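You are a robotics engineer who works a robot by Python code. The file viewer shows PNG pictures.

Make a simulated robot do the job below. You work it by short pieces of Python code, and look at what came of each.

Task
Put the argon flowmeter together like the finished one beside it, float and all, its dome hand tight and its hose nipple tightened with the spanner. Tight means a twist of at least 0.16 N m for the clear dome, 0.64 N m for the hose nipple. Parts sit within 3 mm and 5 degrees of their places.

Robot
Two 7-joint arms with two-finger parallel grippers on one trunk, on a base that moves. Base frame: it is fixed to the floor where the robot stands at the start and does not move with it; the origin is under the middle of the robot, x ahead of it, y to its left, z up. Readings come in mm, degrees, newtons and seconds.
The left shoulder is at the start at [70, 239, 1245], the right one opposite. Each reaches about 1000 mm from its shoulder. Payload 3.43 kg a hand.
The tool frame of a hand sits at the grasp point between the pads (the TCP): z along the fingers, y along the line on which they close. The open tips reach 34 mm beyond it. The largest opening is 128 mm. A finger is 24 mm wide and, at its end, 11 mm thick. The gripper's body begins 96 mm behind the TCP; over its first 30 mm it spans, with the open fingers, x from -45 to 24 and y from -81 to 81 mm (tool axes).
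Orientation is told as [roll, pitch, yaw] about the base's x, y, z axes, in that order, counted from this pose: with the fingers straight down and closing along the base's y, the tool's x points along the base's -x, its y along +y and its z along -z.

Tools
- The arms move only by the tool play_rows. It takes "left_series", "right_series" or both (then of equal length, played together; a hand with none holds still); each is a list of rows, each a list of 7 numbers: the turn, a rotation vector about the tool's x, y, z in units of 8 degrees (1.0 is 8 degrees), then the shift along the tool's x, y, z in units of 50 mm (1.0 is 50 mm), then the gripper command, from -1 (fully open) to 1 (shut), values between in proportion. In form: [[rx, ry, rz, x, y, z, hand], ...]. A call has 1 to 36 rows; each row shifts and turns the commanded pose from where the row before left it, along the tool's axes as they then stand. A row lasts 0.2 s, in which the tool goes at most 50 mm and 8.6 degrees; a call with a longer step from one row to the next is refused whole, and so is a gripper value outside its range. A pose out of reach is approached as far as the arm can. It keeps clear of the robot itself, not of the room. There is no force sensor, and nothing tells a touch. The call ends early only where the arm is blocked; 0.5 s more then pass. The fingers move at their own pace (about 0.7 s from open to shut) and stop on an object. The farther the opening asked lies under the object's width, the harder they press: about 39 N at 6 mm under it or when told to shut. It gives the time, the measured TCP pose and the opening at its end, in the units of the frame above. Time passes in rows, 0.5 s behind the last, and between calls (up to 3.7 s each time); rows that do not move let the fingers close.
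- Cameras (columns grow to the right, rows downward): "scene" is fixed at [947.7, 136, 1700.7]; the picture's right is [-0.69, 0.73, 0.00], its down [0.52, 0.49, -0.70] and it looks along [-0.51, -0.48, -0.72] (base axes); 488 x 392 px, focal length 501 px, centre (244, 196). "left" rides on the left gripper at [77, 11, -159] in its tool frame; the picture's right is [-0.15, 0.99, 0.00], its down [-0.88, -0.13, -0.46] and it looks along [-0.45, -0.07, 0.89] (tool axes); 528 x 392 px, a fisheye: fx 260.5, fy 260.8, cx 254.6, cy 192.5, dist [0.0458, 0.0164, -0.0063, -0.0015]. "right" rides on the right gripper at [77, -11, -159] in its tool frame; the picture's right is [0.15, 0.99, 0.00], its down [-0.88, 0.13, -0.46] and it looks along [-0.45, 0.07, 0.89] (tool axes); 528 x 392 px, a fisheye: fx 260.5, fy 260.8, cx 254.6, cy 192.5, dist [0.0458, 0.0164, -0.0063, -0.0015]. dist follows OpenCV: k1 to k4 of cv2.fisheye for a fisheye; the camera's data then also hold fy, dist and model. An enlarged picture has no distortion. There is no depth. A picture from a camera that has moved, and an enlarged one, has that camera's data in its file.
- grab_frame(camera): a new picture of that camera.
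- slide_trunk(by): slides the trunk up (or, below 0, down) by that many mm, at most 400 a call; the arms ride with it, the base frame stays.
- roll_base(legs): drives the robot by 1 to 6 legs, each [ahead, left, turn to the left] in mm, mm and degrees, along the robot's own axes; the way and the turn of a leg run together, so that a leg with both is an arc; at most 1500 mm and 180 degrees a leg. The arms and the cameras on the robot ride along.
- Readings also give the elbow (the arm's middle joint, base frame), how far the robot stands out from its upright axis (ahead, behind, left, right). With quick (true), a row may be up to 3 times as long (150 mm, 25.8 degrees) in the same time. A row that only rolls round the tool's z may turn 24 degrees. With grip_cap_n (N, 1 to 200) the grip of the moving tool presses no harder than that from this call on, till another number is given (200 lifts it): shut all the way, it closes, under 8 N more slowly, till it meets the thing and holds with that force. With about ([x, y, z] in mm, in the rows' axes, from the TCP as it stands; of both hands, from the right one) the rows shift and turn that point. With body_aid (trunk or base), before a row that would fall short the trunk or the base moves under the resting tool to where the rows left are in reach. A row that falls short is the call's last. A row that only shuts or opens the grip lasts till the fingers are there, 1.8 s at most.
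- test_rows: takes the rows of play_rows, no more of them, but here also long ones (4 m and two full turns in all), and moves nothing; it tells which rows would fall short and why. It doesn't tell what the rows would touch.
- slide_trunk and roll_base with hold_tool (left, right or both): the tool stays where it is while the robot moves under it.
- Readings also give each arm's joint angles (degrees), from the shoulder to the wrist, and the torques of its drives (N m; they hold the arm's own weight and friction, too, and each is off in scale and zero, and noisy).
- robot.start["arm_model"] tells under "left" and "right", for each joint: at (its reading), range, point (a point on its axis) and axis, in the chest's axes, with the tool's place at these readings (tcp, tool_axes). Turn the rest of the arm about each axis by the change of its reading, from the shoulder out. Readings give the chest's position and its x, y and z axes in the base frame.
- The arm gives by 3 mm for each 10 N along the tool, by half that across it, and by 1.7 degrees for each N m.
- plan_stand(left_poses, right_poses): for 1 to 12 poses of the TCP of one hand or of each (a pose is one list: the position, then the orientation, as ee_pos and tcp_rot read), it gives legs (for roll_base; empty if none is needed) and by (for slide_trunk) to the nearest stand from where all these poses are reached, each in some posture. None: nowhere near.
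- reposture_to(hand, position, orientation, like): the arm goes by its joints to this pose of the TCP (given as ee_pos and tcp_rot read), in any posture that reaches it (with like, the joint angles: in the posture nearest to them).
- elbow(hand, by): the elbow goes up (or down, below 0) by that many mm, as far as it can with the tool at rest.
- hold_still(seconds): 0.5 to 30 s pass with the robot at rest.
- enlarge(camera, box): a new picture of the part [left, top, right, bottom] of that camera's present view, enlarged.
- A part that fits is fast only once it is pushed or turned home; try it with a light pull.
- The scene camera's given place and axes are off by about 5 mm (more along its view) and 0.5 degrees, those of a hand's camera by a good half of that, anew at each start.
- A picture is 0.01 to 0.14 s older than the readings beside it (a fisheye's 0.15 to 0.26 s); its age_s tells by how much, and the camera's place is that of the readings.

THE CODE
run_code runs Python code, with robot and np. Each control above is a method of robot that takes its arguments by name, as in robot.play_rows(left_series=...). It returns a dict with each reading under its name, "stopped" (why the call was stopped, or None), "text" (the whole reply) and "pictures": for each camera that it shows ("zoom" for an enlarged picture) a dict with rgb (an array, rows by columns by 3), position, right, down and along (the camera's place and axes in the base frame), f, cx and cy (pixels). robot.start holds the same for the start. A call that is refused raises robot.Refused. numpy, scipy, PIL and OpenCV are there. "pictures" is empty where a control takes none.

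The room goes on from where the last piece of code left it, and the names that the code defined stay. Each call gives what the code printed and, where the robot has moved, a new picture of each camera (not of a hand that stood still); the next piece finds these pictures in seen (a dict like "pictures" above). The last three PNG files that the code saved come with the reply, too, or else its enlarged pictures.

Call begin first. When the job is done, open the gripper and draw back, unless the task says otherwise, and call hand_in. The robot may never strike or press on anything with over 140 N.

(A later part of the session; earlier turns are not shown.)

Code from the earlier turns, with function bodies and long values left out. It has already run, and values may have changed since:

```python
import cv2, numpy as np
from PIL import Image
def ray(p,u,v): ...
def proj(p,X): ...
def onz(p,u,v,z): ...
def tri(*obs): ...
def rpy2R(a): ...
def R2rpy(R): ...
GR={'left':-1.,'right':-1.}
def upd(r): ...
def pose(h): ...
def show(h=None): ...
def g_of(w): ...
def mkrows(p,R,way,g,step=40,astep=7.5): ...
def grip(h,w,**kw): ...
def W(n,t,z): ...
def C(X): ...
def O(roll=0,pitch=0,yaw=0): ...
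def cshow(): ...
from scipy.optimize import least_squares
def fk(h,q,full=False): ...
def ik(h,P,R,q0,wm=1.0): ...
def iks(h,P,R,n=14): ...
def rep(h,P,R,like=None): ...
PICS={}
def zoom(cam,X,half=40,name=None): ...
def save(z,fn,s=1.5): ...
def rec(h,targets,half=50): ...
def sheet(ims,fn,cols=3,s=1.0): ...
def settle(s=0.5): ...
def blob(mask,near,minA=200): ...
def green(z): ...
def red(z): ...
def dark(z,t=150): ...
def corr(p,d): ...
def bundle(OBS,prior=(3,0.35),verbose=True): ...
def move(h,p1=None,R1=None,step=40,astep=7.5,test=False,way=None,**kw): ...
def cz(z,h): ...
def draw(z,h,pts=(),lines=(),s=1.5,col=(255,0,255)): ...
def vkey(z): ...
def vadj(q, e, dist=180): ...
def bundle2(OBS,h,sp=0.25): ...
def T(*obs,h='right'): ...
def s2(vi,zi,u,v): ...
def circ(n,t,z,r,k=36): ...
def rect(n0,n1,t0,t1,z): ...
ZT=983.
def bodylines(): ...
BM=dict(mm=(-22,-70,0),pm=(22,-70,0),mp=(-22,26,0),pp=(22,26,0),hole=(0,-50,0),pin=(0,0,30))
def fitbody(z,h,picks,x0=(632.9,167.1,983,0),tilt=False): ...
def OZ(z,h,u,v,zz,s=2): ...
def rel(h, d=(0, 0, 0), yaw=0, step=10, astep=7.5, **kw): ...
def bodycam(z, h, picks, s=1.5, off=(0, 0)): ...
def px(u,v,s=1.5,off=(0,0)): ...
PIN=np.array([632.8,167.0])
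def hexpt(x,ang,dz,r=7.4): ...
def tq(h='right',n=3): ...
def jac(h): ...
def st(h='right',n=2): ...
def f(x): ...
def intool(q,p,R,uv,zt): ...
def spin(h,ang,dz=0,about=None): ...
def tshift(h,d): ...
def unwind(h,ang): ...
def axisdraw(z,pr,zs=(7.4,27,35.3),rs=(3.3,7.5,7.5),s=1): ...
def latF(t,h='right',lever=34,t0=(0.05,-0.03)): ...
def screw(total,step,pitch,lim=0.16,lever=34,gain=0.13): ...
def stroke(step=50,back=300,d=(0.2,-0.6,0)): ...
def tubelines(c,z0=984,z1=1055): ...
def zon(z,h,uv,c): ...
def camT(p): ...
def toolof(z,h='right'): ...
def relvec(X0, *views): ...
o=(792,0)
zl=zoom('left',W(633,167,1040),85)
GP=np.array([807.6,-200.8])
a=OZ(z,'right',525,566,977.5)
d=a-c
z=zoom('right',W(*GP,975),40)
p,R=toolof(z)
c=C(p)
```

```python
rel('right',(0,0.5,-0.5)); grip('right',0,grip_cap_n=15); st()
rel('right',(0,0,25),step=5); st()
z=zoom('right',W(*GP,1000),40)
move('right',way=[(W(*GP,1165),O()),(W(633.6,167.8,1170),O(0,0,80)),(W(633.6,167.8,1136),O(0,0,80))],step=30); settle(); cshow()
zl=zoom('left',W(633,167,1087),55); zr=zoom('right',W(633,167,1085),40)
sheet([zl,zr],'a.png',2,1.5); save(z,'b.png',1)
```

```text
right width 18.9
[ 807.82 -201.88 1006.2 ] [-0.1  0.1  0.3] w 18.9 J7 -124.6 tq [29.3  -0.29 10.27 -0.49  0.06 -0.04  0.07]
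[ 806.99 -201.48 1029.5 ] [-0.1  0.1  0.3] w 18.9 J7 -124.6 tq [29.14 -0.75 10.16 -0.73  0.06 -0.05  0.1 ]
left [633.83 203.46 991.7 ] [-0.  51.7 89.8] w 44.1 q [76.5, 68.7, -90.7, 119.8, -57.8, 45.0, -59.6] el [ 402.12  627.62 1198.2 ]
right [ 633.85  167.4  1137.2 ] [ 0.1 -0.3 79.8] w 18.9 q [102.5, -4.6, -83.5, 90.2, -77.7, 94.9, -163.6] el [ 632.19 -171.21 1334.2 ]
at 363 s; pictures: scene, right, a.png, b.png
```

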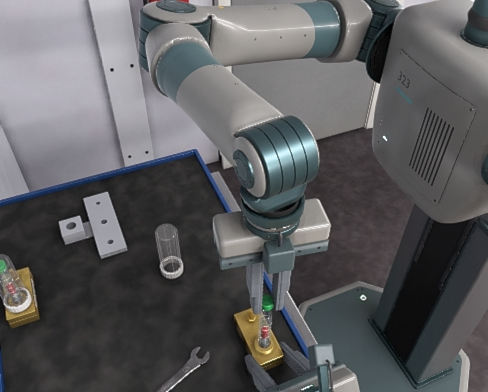

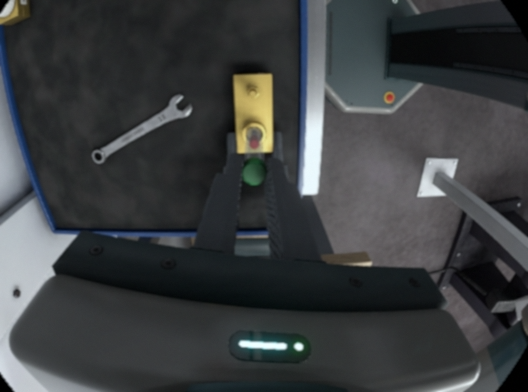

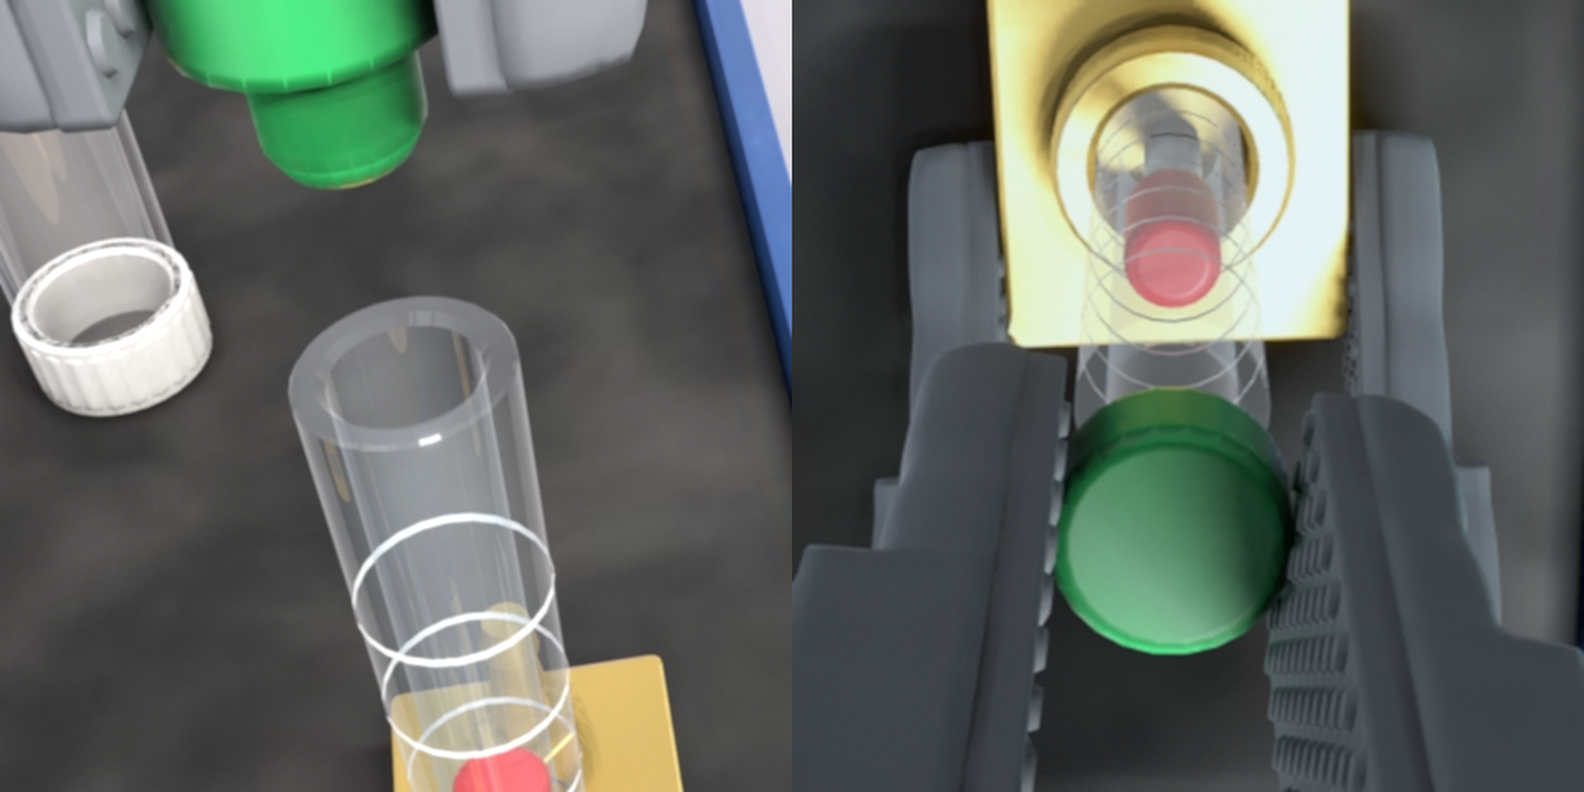

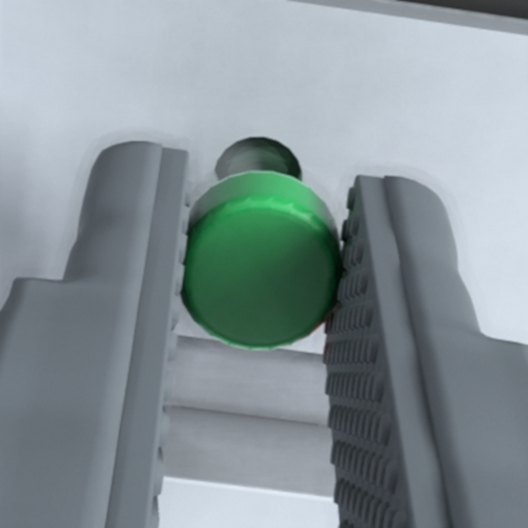

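```python
BM['boss']=(0,0,10.5)
qr0=bodycam(PICS['tubesetR'],'right',dict(pp=(1337,477),nip=(853,322),pin=(1201,381)),off=o)
ql=bodycam(zl,'left',dict(mm=(661,655),nip=(507,620)))
X,e=tri((ql,*px(403,373)),(qr0,*px(1200,535,off=o))); MO=C(X); print('mouth',MO,e)
qr=bodycam(zr,'right',dict(pp=(1011,344),mp=(1345,335),boss=(1172,165)),off=o)
def f(x): return np.r_[proj(ql,W(*x))-px(344,133),proj(qr,W(x[0],x[1],x[2]+16.5))-px(1173,540,off=o)]
so=least_squares(f,[633,167,1095]); print(so.x,so.fun,so.x-MO)
c=so.x
L=[circ(*c,5.6),circ(c[0],c[1],c[2]+8,10),circ(c[0],c[1],c[2]+16.5,10),circ(*MO,9),circ(*MO,6)]
sheet([draw(ql,None,lines=L,s=1.5),draw(qr,None,lines=L,s=1.5)],'a.png',2)
```

```text
right shift [-0.66 -1.17 -2.97] res mm [-0.14  0.16  0.13  0.36 -0.03 -0.52]
left shift [-1.02  0.21 -0.11] res mm [-0.03  0.18  0.03 -0.15]
mouth [ 633.29  166.74 1077.57] [0.18, 0.18]
right shift [-1.36 -1.31 -1.07] res mm [ 0.06  0.07  0.01 -0.19 -0.05  0.09]
[ 633.35  166.63 1093.87] [ 2.31 -0.45 -2.78  0.37] [ 0.06 -0.11 16.3 ]
at 363 s; pictures: a.png
```

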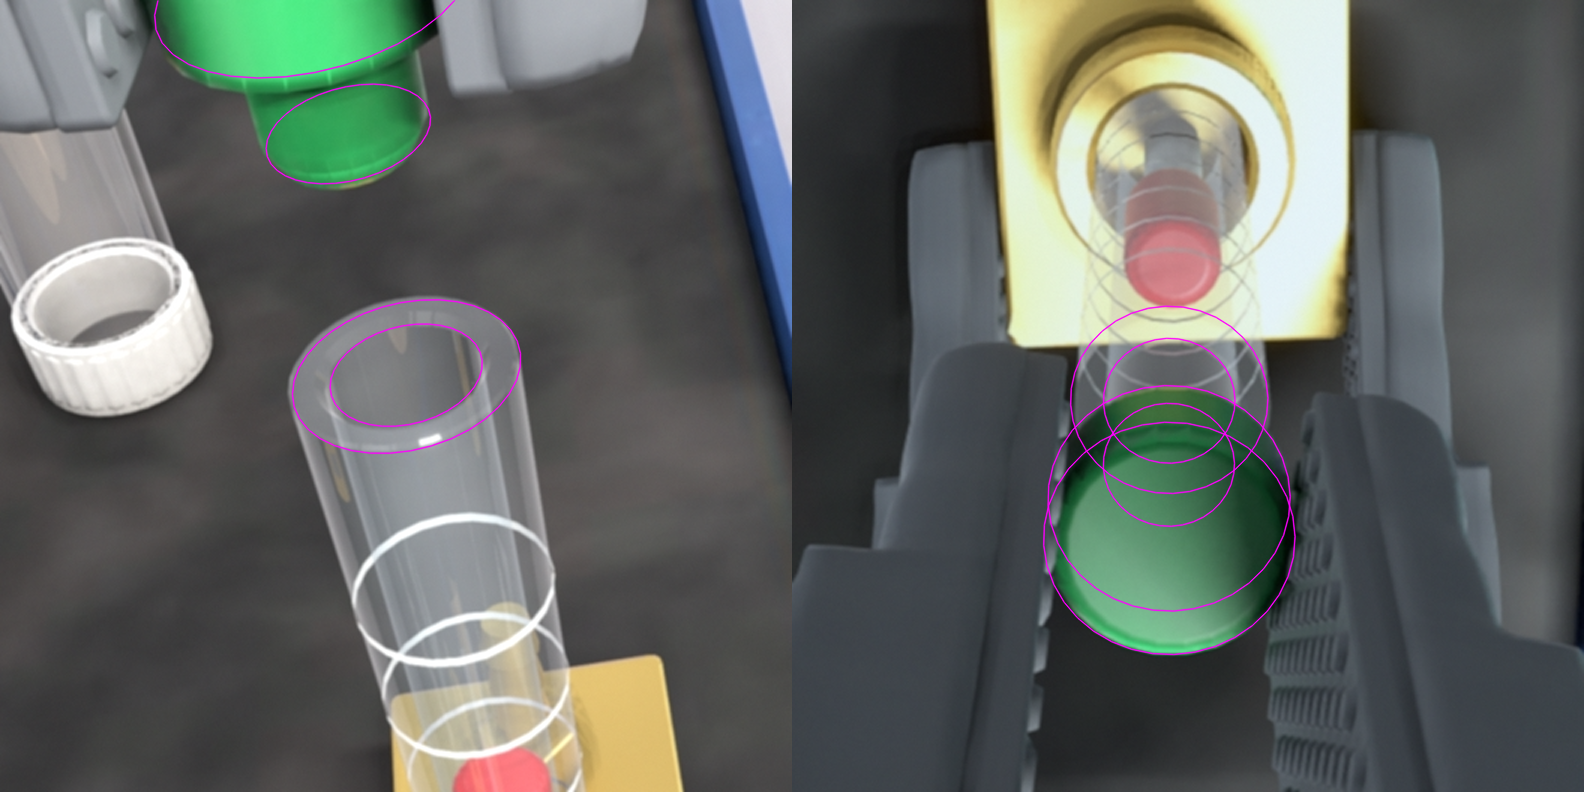

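```python
rel('right',(0,0,-13),step=3); st()
zl=zoom('left',W(633,167,1082),45); zr=zoom('right',W(633,167,1085),40)
sheet([zl,zr],'a.png',2,1.5)
```

```text
[ 635.63  168.82 1124.1 ] [ 0.1 -0.3 79.8] w 18.9 J7 -163.5 tq [26.94  2.33 10.09 -1.8   0.04 -0.05  0.06]
at 365 s; pictures: scene, right, a.png
```

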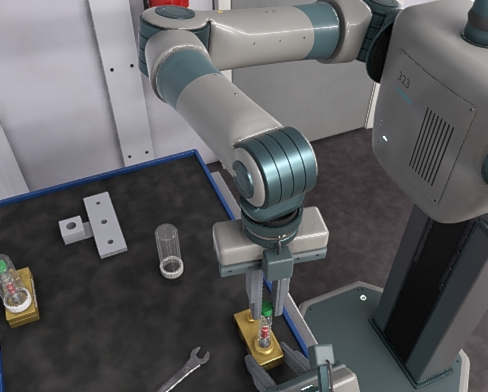

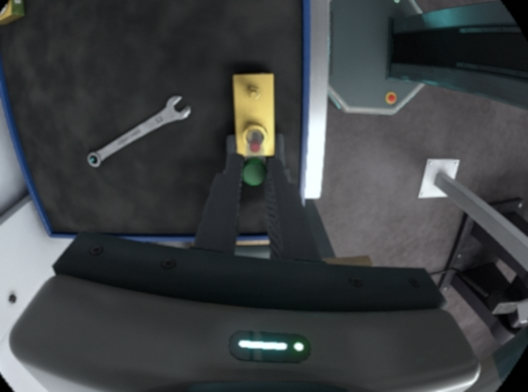

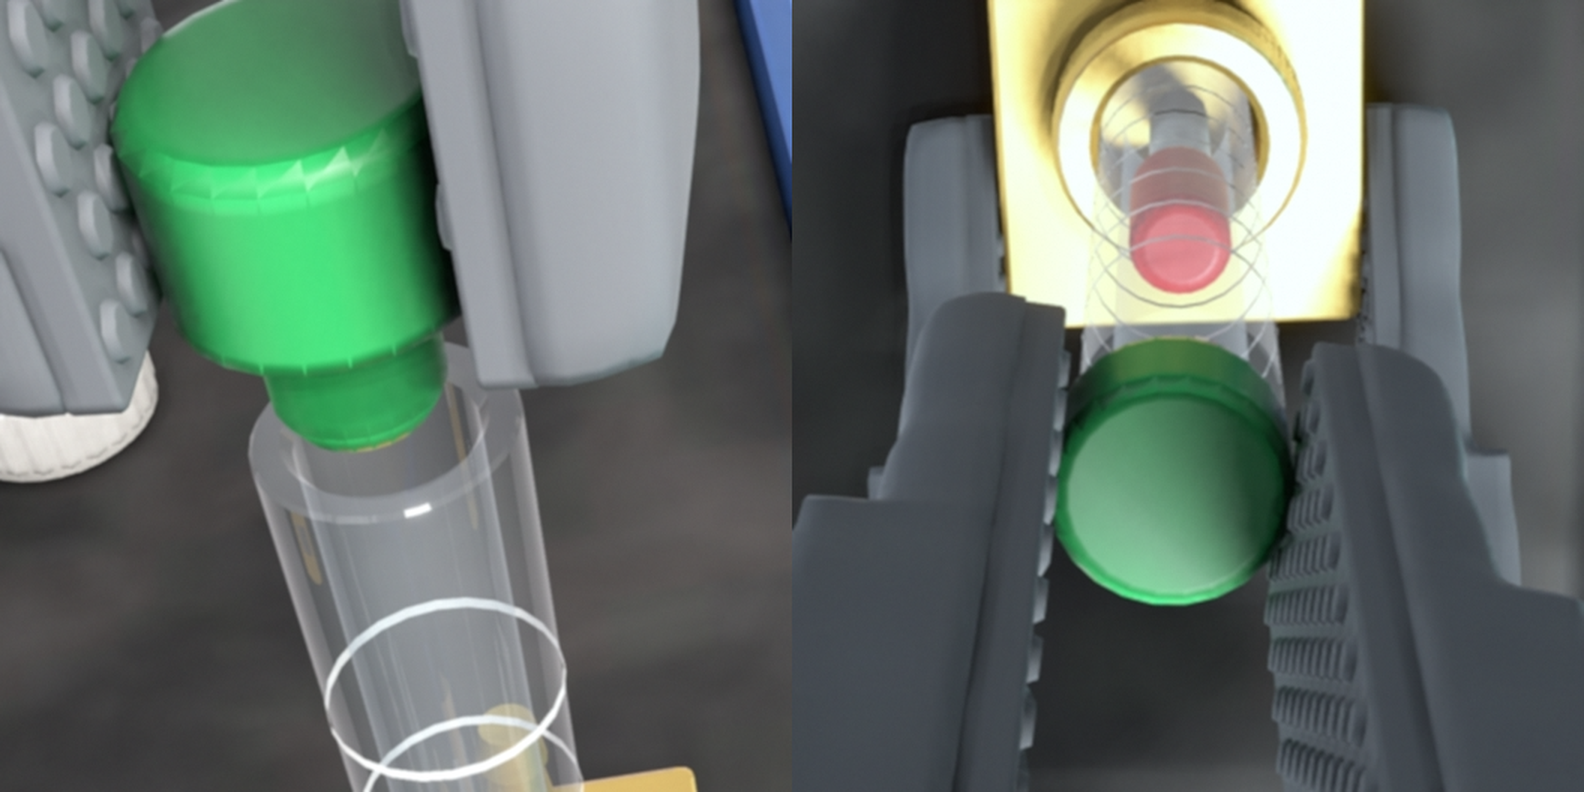

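```python
qr=bodycam(zr,'right',dict(mp=(1360,316),boss=(1180,140)),off=o)
q=cz(zl,'left'); oo,dd=ray(q,*px(386,431)); X=W(*MO); q['position']=q['position']+X-(oo+dd*((X-oo)@dd)); ql=q
def f(x): return np.r_[proj(ql,W(*x))-px(360,387),proj(qr,W(x[0],x[1],x[2]+16.5))-px(1173,490,off=o)]
so=least_squares(f,[633,167,1085]); d=so.x-MO; print(so.fun,d)
rel('right',(-0.8,-d[1]*0.8,0))
ims=[]
for dz in (-3,-2.5,-2.5,-2,-1.2,-1.2):
    rel('right',(0,0,dz),step=1.5); t=st(); ims.append(zoom('left',W(633,167,1078),50))
    if t[0]<25.2 or abs(t[4]-0.05)>0.25 or abs(t[5]+0.03)>0.25: print('load'); break
sheet(ims,'a.png',3,1)
```

```text
right shift [-0.36 -1.2  -1.13] res mm [ 0.01 -0.18 -0.01  0.14]
[ 0.55 -0.11 -0.7   0.09] [0.9  0.09 3.05]
[ 634.49  169.2  1120.4 ] [ 0.1 -0.3 79.8] w 18.9 J7 -163.2 tq [26.91  2.24 10.   -1.52  0.08 -0.02  0.06]
[ 632.34  167.62 1119.4 ] [ 0.1 -0.3 79.8] w 18.9 J7 -163.1 tq [27.    2.27 10.11 -1.56  0.04 -0.03  0.06]
[ 633.84  168.92 1117.2 ] [ 0.1 -0.3 79.8] w 18.9 J7 -163.2 tq [27.02  2.3   9.98 -1.68  0.07 -0.07  0.07]
[ 632.48  167.79 1115.5 ] [ 0.1 -0.3 79.8] w 18.9 J7 -163.0 tq [27.13  2.07 10.25 -1.66  0.06 -0.01  0.08]
[ 634.78  168.02 1114.4 ] [ 0.1 -0.3 79.8] w 18.9 J7 -163.1 tq [25.93  1.79  9.13 -1.77 -0.03 -0.07  0.06]
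[ 634.4  168.4 1114.3] [ 0.1 -0.2 79.8] w 18.9 J7 -163.1 tq [24.86  1.54  8.21 -1.4  -0.06 -0.24  0.06]
load
at 375 s; pictures: scene, right, a.png
```

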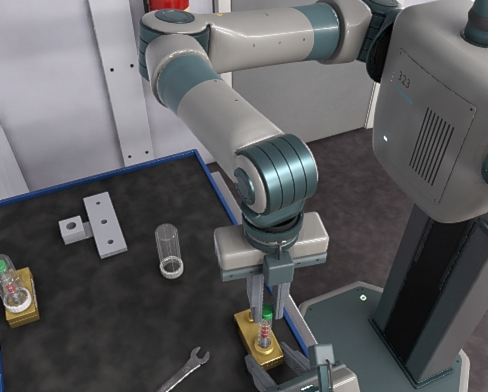

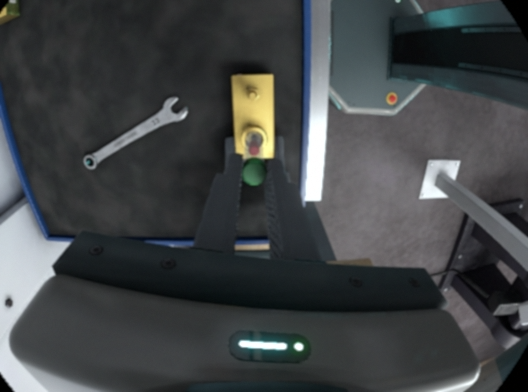

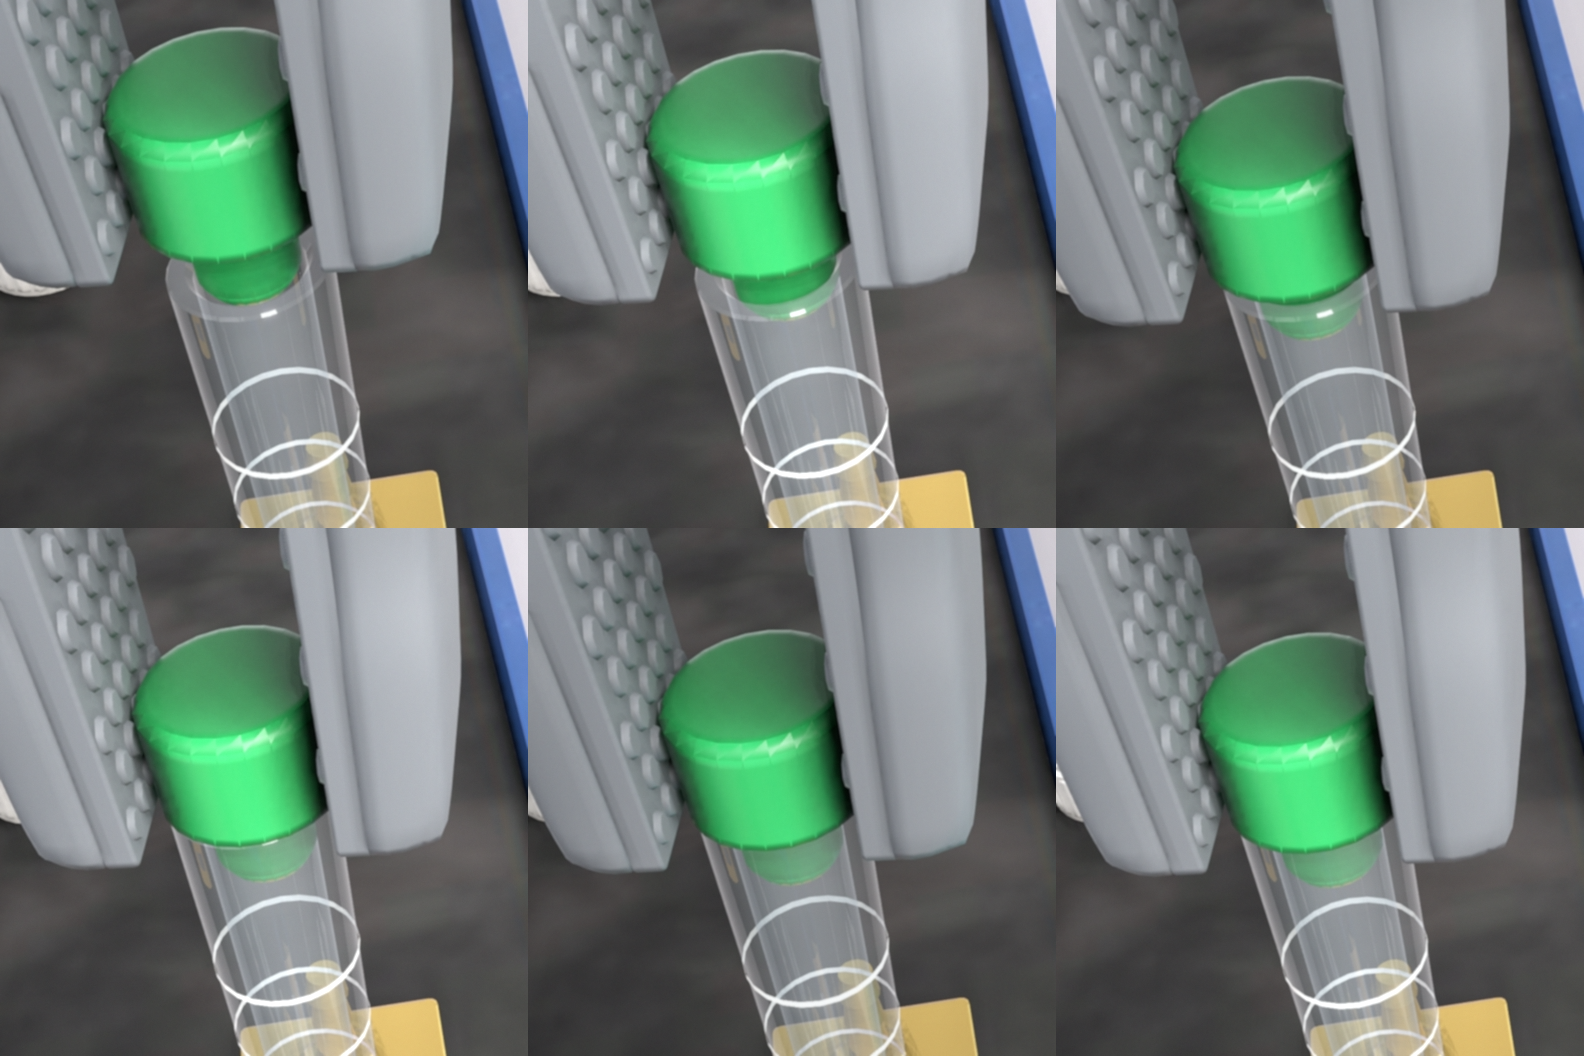

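```python
rel('right',(0,0,1.5)); st()
grip('right',34); rel('right',(0,0,50),step=10); settle()
zl=zoom('left',W(633,167,1045),90); PICS['capon']=zl
DM=np.array([719.3,-45.4])
GR['right']=g_of(56)
move('right',way=[(W(634,163,1175),O(0,0,70)),(W(*DM,1160),O(0,0,60)),(W(*DM,1108),O(0,0,60))],step=35); settle(); cshow()
z=zoom('right',W(*DM,1030),55); p,R=toolof(z); c=C(p); print(c)
sheet([zl,draw(z,'right',lines=[circ(c[0],c[1],1061,17.5),circ(c[0],c[1],969,19)],s=1)],'a.png',2,1.5)
```

```text
[ 634.5  167.9 1114.3] [ 0.2 -0.3 79.8] w 18.9 J7 -163.1 tq [25.75  1.76  8.88 -1.55 -0.07 -0.01  0.1 ]
right width 34.0
left [634.01 203.54 991.7 ] [ 0.  51.8 89.8] w 44.1 q [76.2, 68.8, -90.7, 119.7, -57.7, 44.9, -60.1] el [ 400.52  626.27 1200.6 ]
right [ 718.22  -46.7  1110.1 ] [ 0.   0.  60.4] w 55.7 q [98.5, 22.3, -85.3, 101.6, -81.0, 96.0, -160.3] el [ 625.35 -371.94 1307.2 ]
[ 717.89  -47.74 1109.57]
at 383 s; pictures: scene, right, a.png
```

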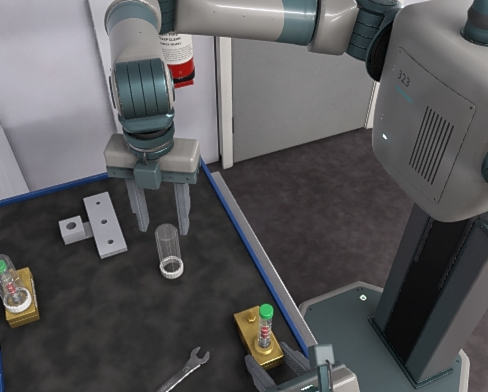

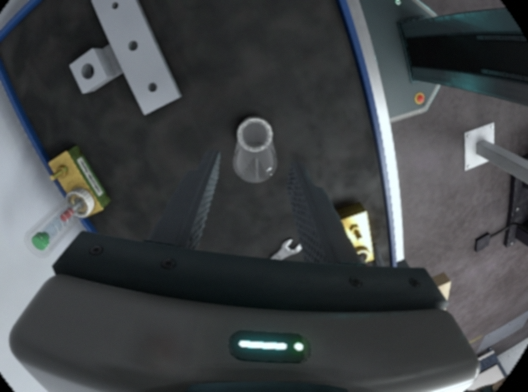

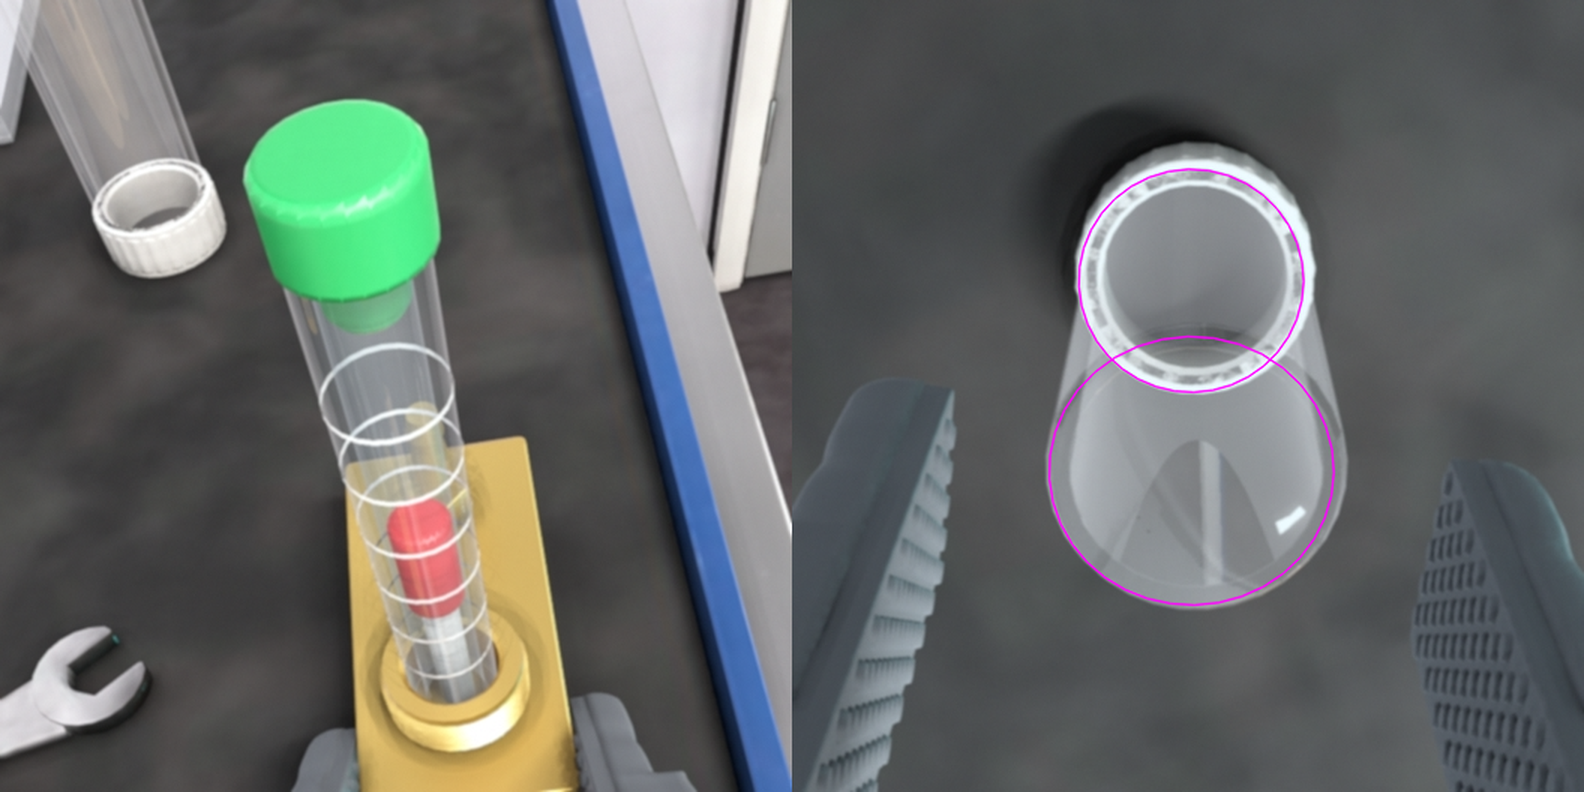

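```python
a=OZ(z,'right',1195-792,276,969,1.5); b=OZ(z,'right',1197-792,468,1061,1.5); print(a-c,b-c)
d=(a+b)/2-c
rel('right',(d[0],d[1],0)); rel('right',(0,0,-45),step=10); st()
z1=zoom('right',W(*DM,1030),55)
unwind('right',-90); st()
z2=zoom('right',W(*DM,1030),55)
def dd(z):
    c=C(toolof(z)[0]); return draw(z,'right',lines=[circ(c[0],c[1],1061,18.5),circ(c[0],c[1],969,20),circ(c[0],c[1],969,15.3)],s=1.5)
sheet([dd(z1),dd(z2)],'a.png',2)
```

```text
[  -1.14   -0.93 -140.57] [ -1.02  -0.6  -48.57]
[ 717.08  -47.09 1065.1 ] [ 0.   0.  60.4] w 55.7 J7 -159.7 tq [28.94  0.09 10.18 -1.    0.06 -0.02  0.07]
[ 717.65  -47.16 1065.4 ] [ -0.1  -0.2 -30. ] w 55.7 J7 -69.4 tq [28.44  0.28 10.28 -1.01  0.06 -0.02  0.  ]
at 388 s; pictures: scene, right, a.png
```

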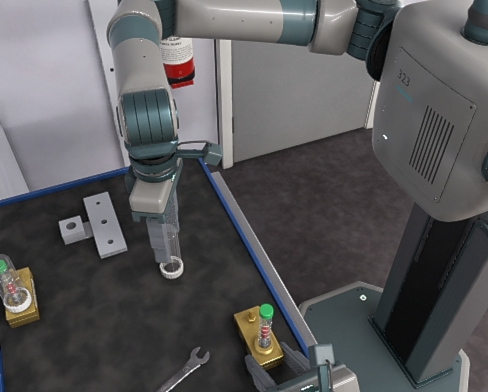

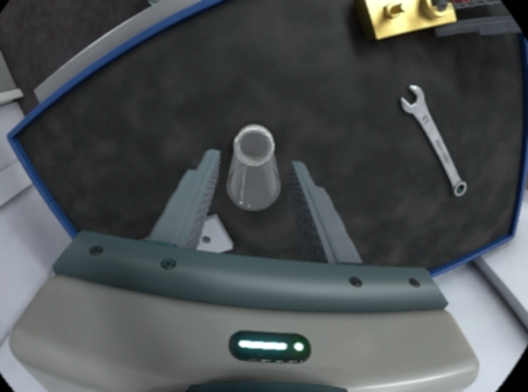

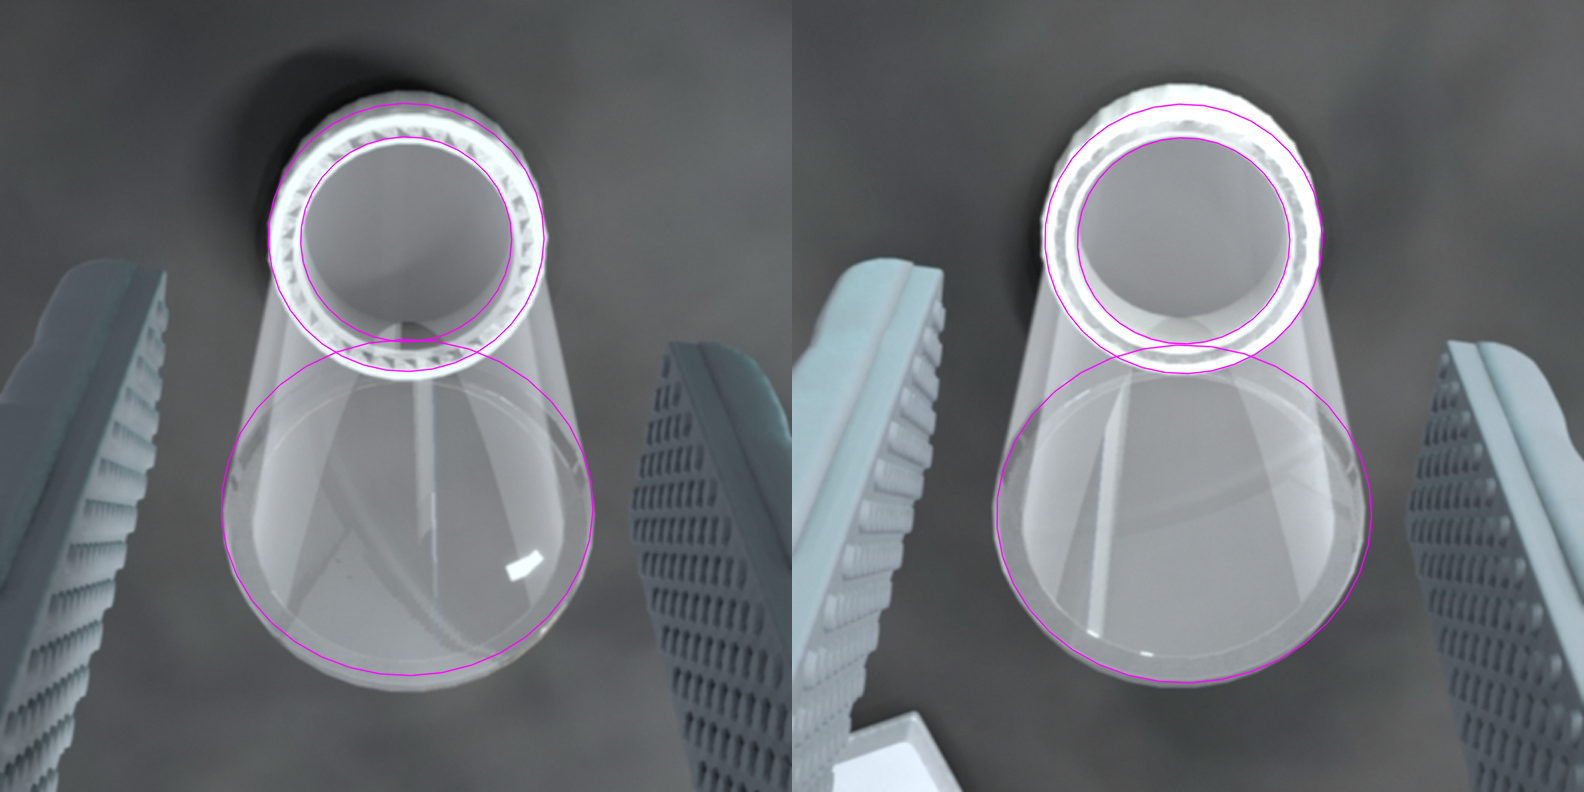

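```python
tshift('right',(0,-0.3,0)); grip('right',0,grip_cap_n=15); st()
rel('right',(0,0,20),step=5); rel('right',(0,0,130),step=25); st()
move('right',way=[(W(633.8,168,1215),O(0,0,80))],step=25); settle(); cshow()
zl=zoom('left',W(633,167,1095),80); zr=zoom('right',W(633,167,1120),55)
sheet([zl,zr],'a.png',2,1.5)
```

```text
right width 36.5
[ 718.18  -47.37 1065.2 ] [ -0.1  -0.2 -30.1] w 36.5 J7 -69.5 tq [28.61  0.33 10.31 -1.17  0.08 -0.04  0.04]
[ 717.1   -49.15 1215.2 ] [ -0.2  -0.2 -30.1] w 36.5 J7 -73.1 tq [27.82  0.29  9.63 -2.85  0.07  0.01  0.02]
left [633.88 203.59 991.7 ] [-0.  51.7 89.8] w 44.1 q [76.4, 68.7, -90.7, 119.8, -57.9, 45.0, -59.6] el [ 399.17  626.12 1199.1 ]
right [ 633.83  168.7  1215.3 ] [ 0.  -0.4 80.3] w 36.5 q [106.1, -5.9, -76.1, 85.2, -75.1, 102.5, -165.5] el [ 625.92 -165.53 1369.  ]
at 400 s; pictures: scene, right, a.png
```

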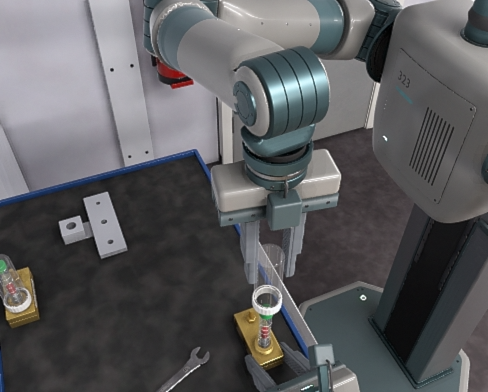

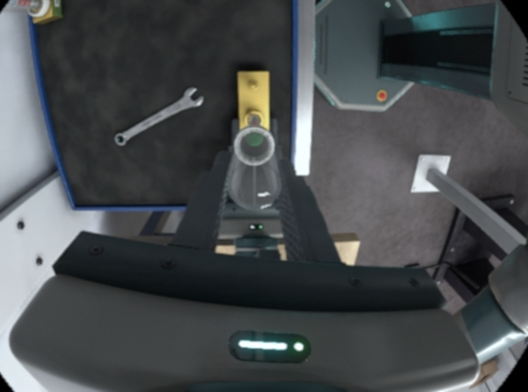

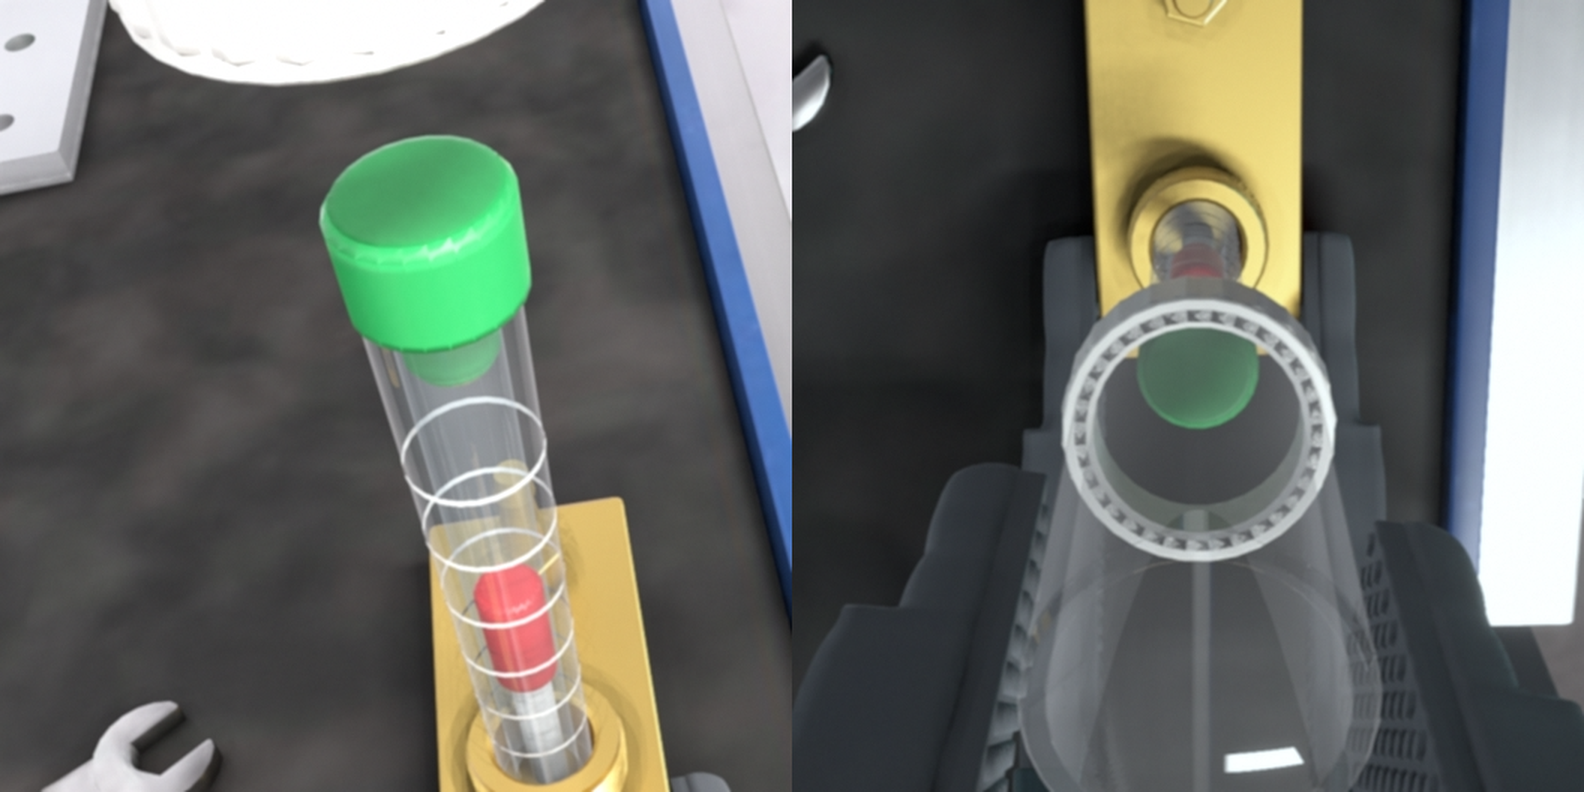

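```python
rel('right',(0,0,-25),step=6); t=st(); z1=zoom('left',W(633,167,1075),80)
rel('right',(0,0,-40),step=8); t=st()
rel('right',(0,0,-39),step=8); t=st()
zl=zoom('left',W(633,167,1000),50); zr=zoom('right',W(633,167,1000),40)
sheet([zl,zr],'a.png',2,1.5); save(z1,'b.png',1)
```

```text
[ 633.62  168.17 1189.7 ] [ 0.  -0.4 80.2] w 36.5 J7 -164.6 tq [27.38  2.7   9.87 -1.98  0.05 -0.04  0.07]
[ 633.18  168.2  1149.4 ] [ 0.  -0.4 80.2] w 36.5 J7 -163.4 tq [27.05  2.06 10.15 -1.54  0.06 -0.03  0.06]
[ 632.25  166.82 1111.4 ] [ 0.  -0.4 80.2] w 36.5 J7 -162.8 tq [27.67  1.88 10.14 -1.19  0.04 -0.04  0.07]
at 407 s; pictures: scene, right, a.png, b.png
```

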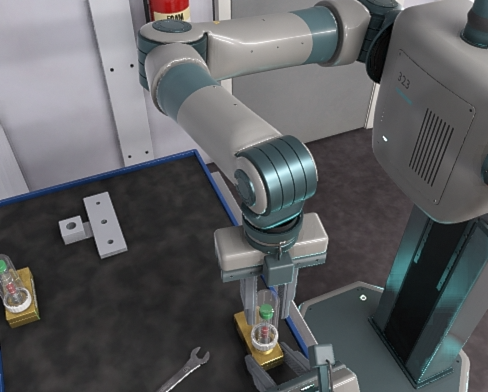

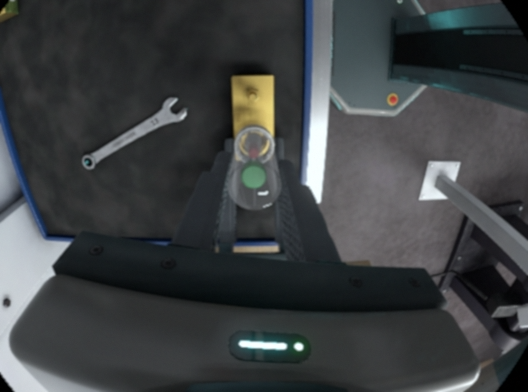

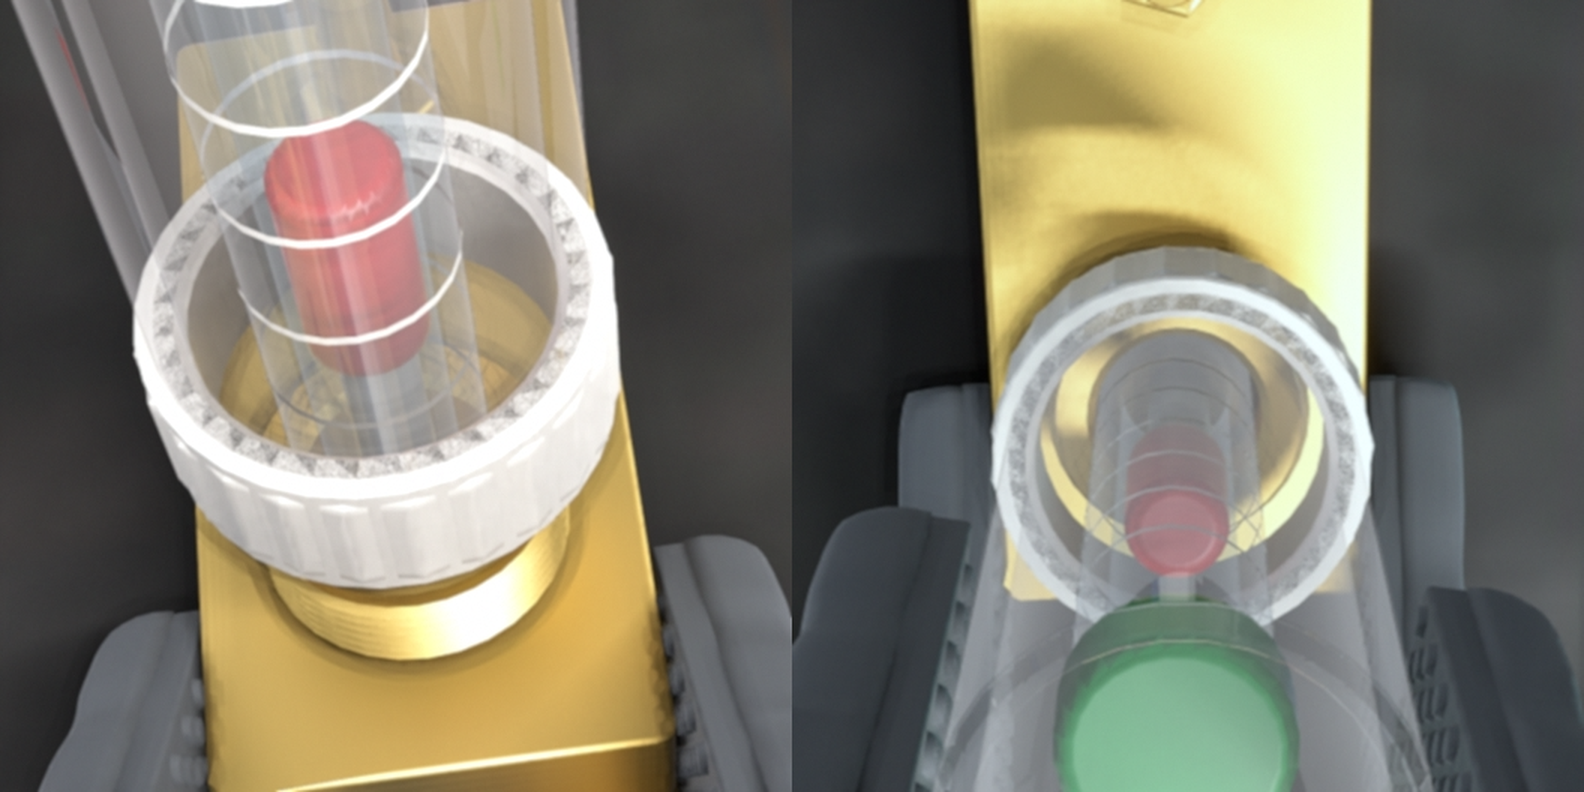

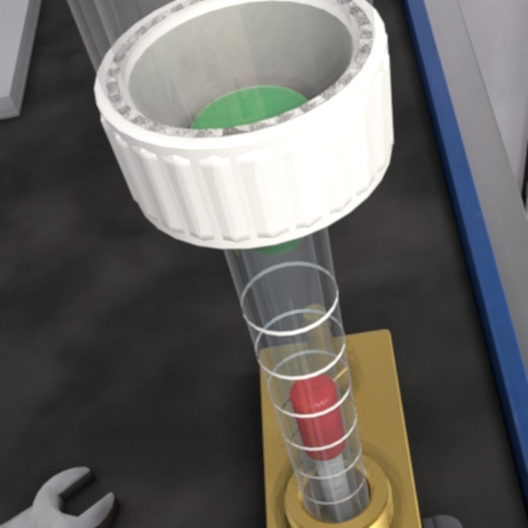

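```python
zz=PICS['nipseated']; q0=cz(zz,'left')
pkk=dict(pm=(186,209),mm=(556,153),pin=(377,491),boss=(406,620),nip=(342,105))
def f(x):
    q=vadj(q0,x); return np.r_[np.concatenate([(proj(q,W(*(np.array([*PIN,ZT])+BM[k])))-px(*uv))/1.0 for k,uv in pkk.items()]),x[:3]/2,x[3:]/0.5]
so=least_squares(f,np.zeros(6)); print(so.x,so.fun); QL=vadj(q0,so.x)
def lcam(z):
    q=dict(z)
    for k in('position','right','down','along'): q[k]=QL[k]
    return q
ql=lcam(zl)
qr=bodycam(zr,'right',{'pp':(1011,600),(0,0,10.5):(1174,412)},off=o)
X,e=tri((ql,*px(373.5,300)),(qr,*px(1182,464,off=o))); c=C(X); print(c,e,c[:2]-PIN)
L=[circ(*c,15.3),circ(*c,20),circ(c[0],c[1],c[2]-14,20),circ(*PIN,ZT+10.5,9.3),circ(*PIN,ZT+10.5,14),circ(*PIN,ZT,14.8)]
sheet([draw(ql,None,lines=L,s=1.5),draw(qr,None,lines=L,s=1.5)],'a.png',2)
```

```text
[ 0.26  1.31 -1.76  0.17  0.31  0.18] [ 2.    1.09 -1.83  0.67  0.17  1.85 -0.12 -0.71 -0.18 -2.78  0.13  0.65
 -0.88  0.34  0.62  0.36]
right shift [-1.09 -1.74 -0.27] res mm [-0.34 -0.28  0.33  0.23]
[ 632.34  165.69 1016.36] [0.0, 0.0] [-0.46 -1.31]
at 407 s; pictures: a.png
```

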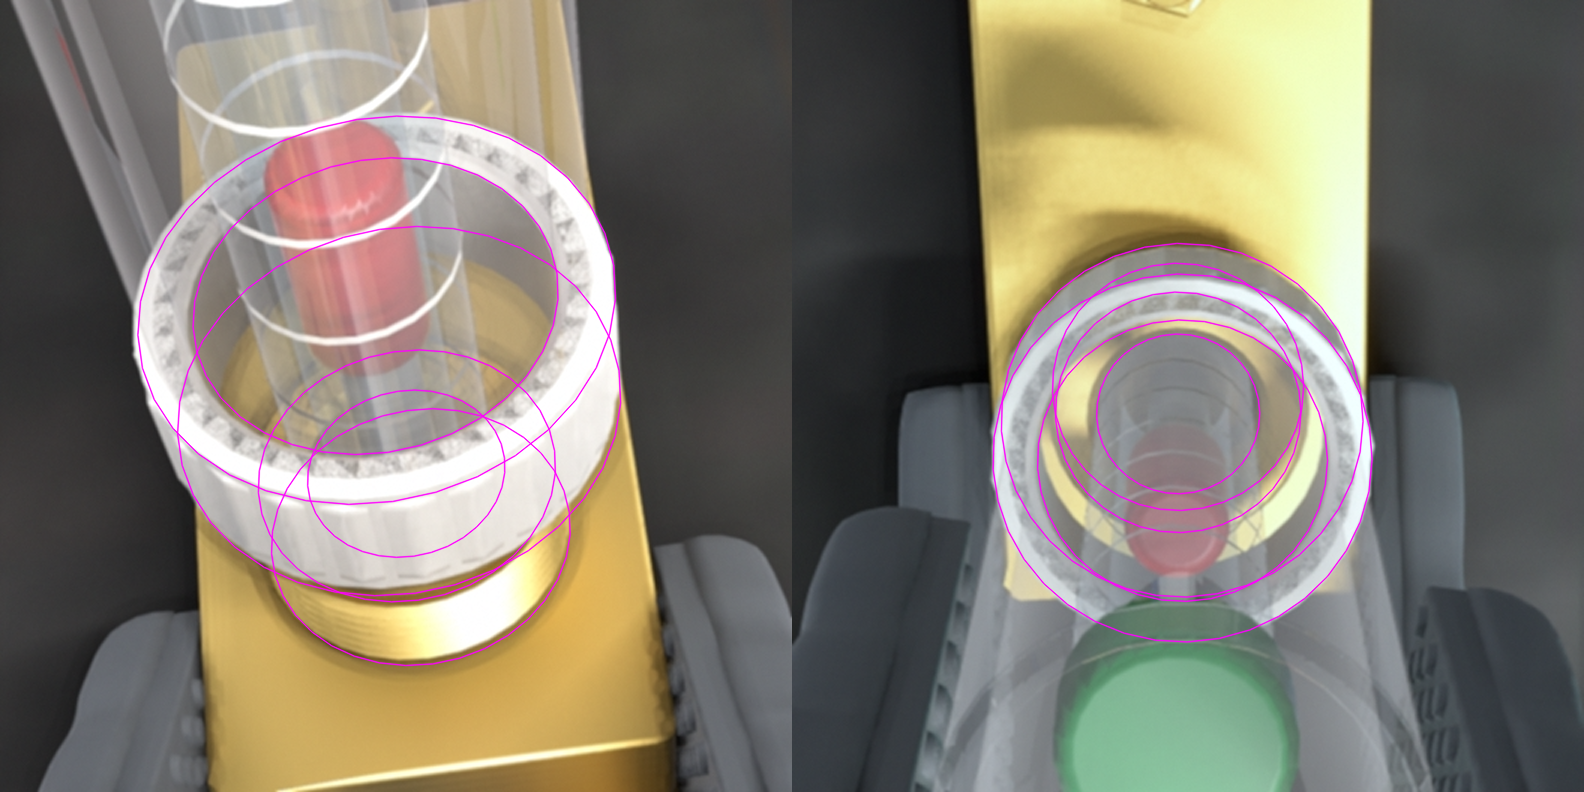

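```python
rel('right',(0.6,1.0,0)); rel('right',(0,0,-6),step=2); st()
ims=[]
for dz in (-2,-1.5,-1.5,-1.5,-1.5,-1.5):
    rel('right',(0,0,dz),step=1.5); t=st(); ims.append(zoom('left',W(633,167,997),50))
    if t[2]<9.0 or abs(t[4]-0.05)>0.4 or abs(t[5]+0.03)>0.4: print('load',latF(t,lever=109)); break
sheet(ims,'a.png',3,1)
```

```text
[ 633.19  167.66 1104.3 ] [ 0.  -0.4 80.2] w 36.5 J7 -162.8 tq [27.48  1.72 10.35 -1.    0.04 -0.01  0.1 ]
[ 632.99  168.12 1102.1 ] [ 0.  -0.4 80.2] w 36.5 J7 -162.7 tq [27.2   1.58 10.25 -1.21  0.04 -0.06  0.06]
[ 632.84  167.72 1101.5 ] [ 0.  -0.4 80.2] w 36.5 J7 -162.7 tq [27.22  1.46 10.29 -1.21  0.07 -0.01  0.04]
[ 633.28  167.7  1099.9 ] [ 0.  -0.4 80.2] w 36.5 J7 -162.8 tq [27.17  1.45 10.25 -1.22  0.06 -0.04  0.04]
[ 633.87  169.37 1098.2 ] [ 0.1 -0.3 80.3] w 36.5 J7 -162.9 tq [26.99  2.34  9.79 -0.89  0.18  0.53  0.07]
load [-0.18 -1.65]
at 415 s; pictures: scene, right, a.png
```

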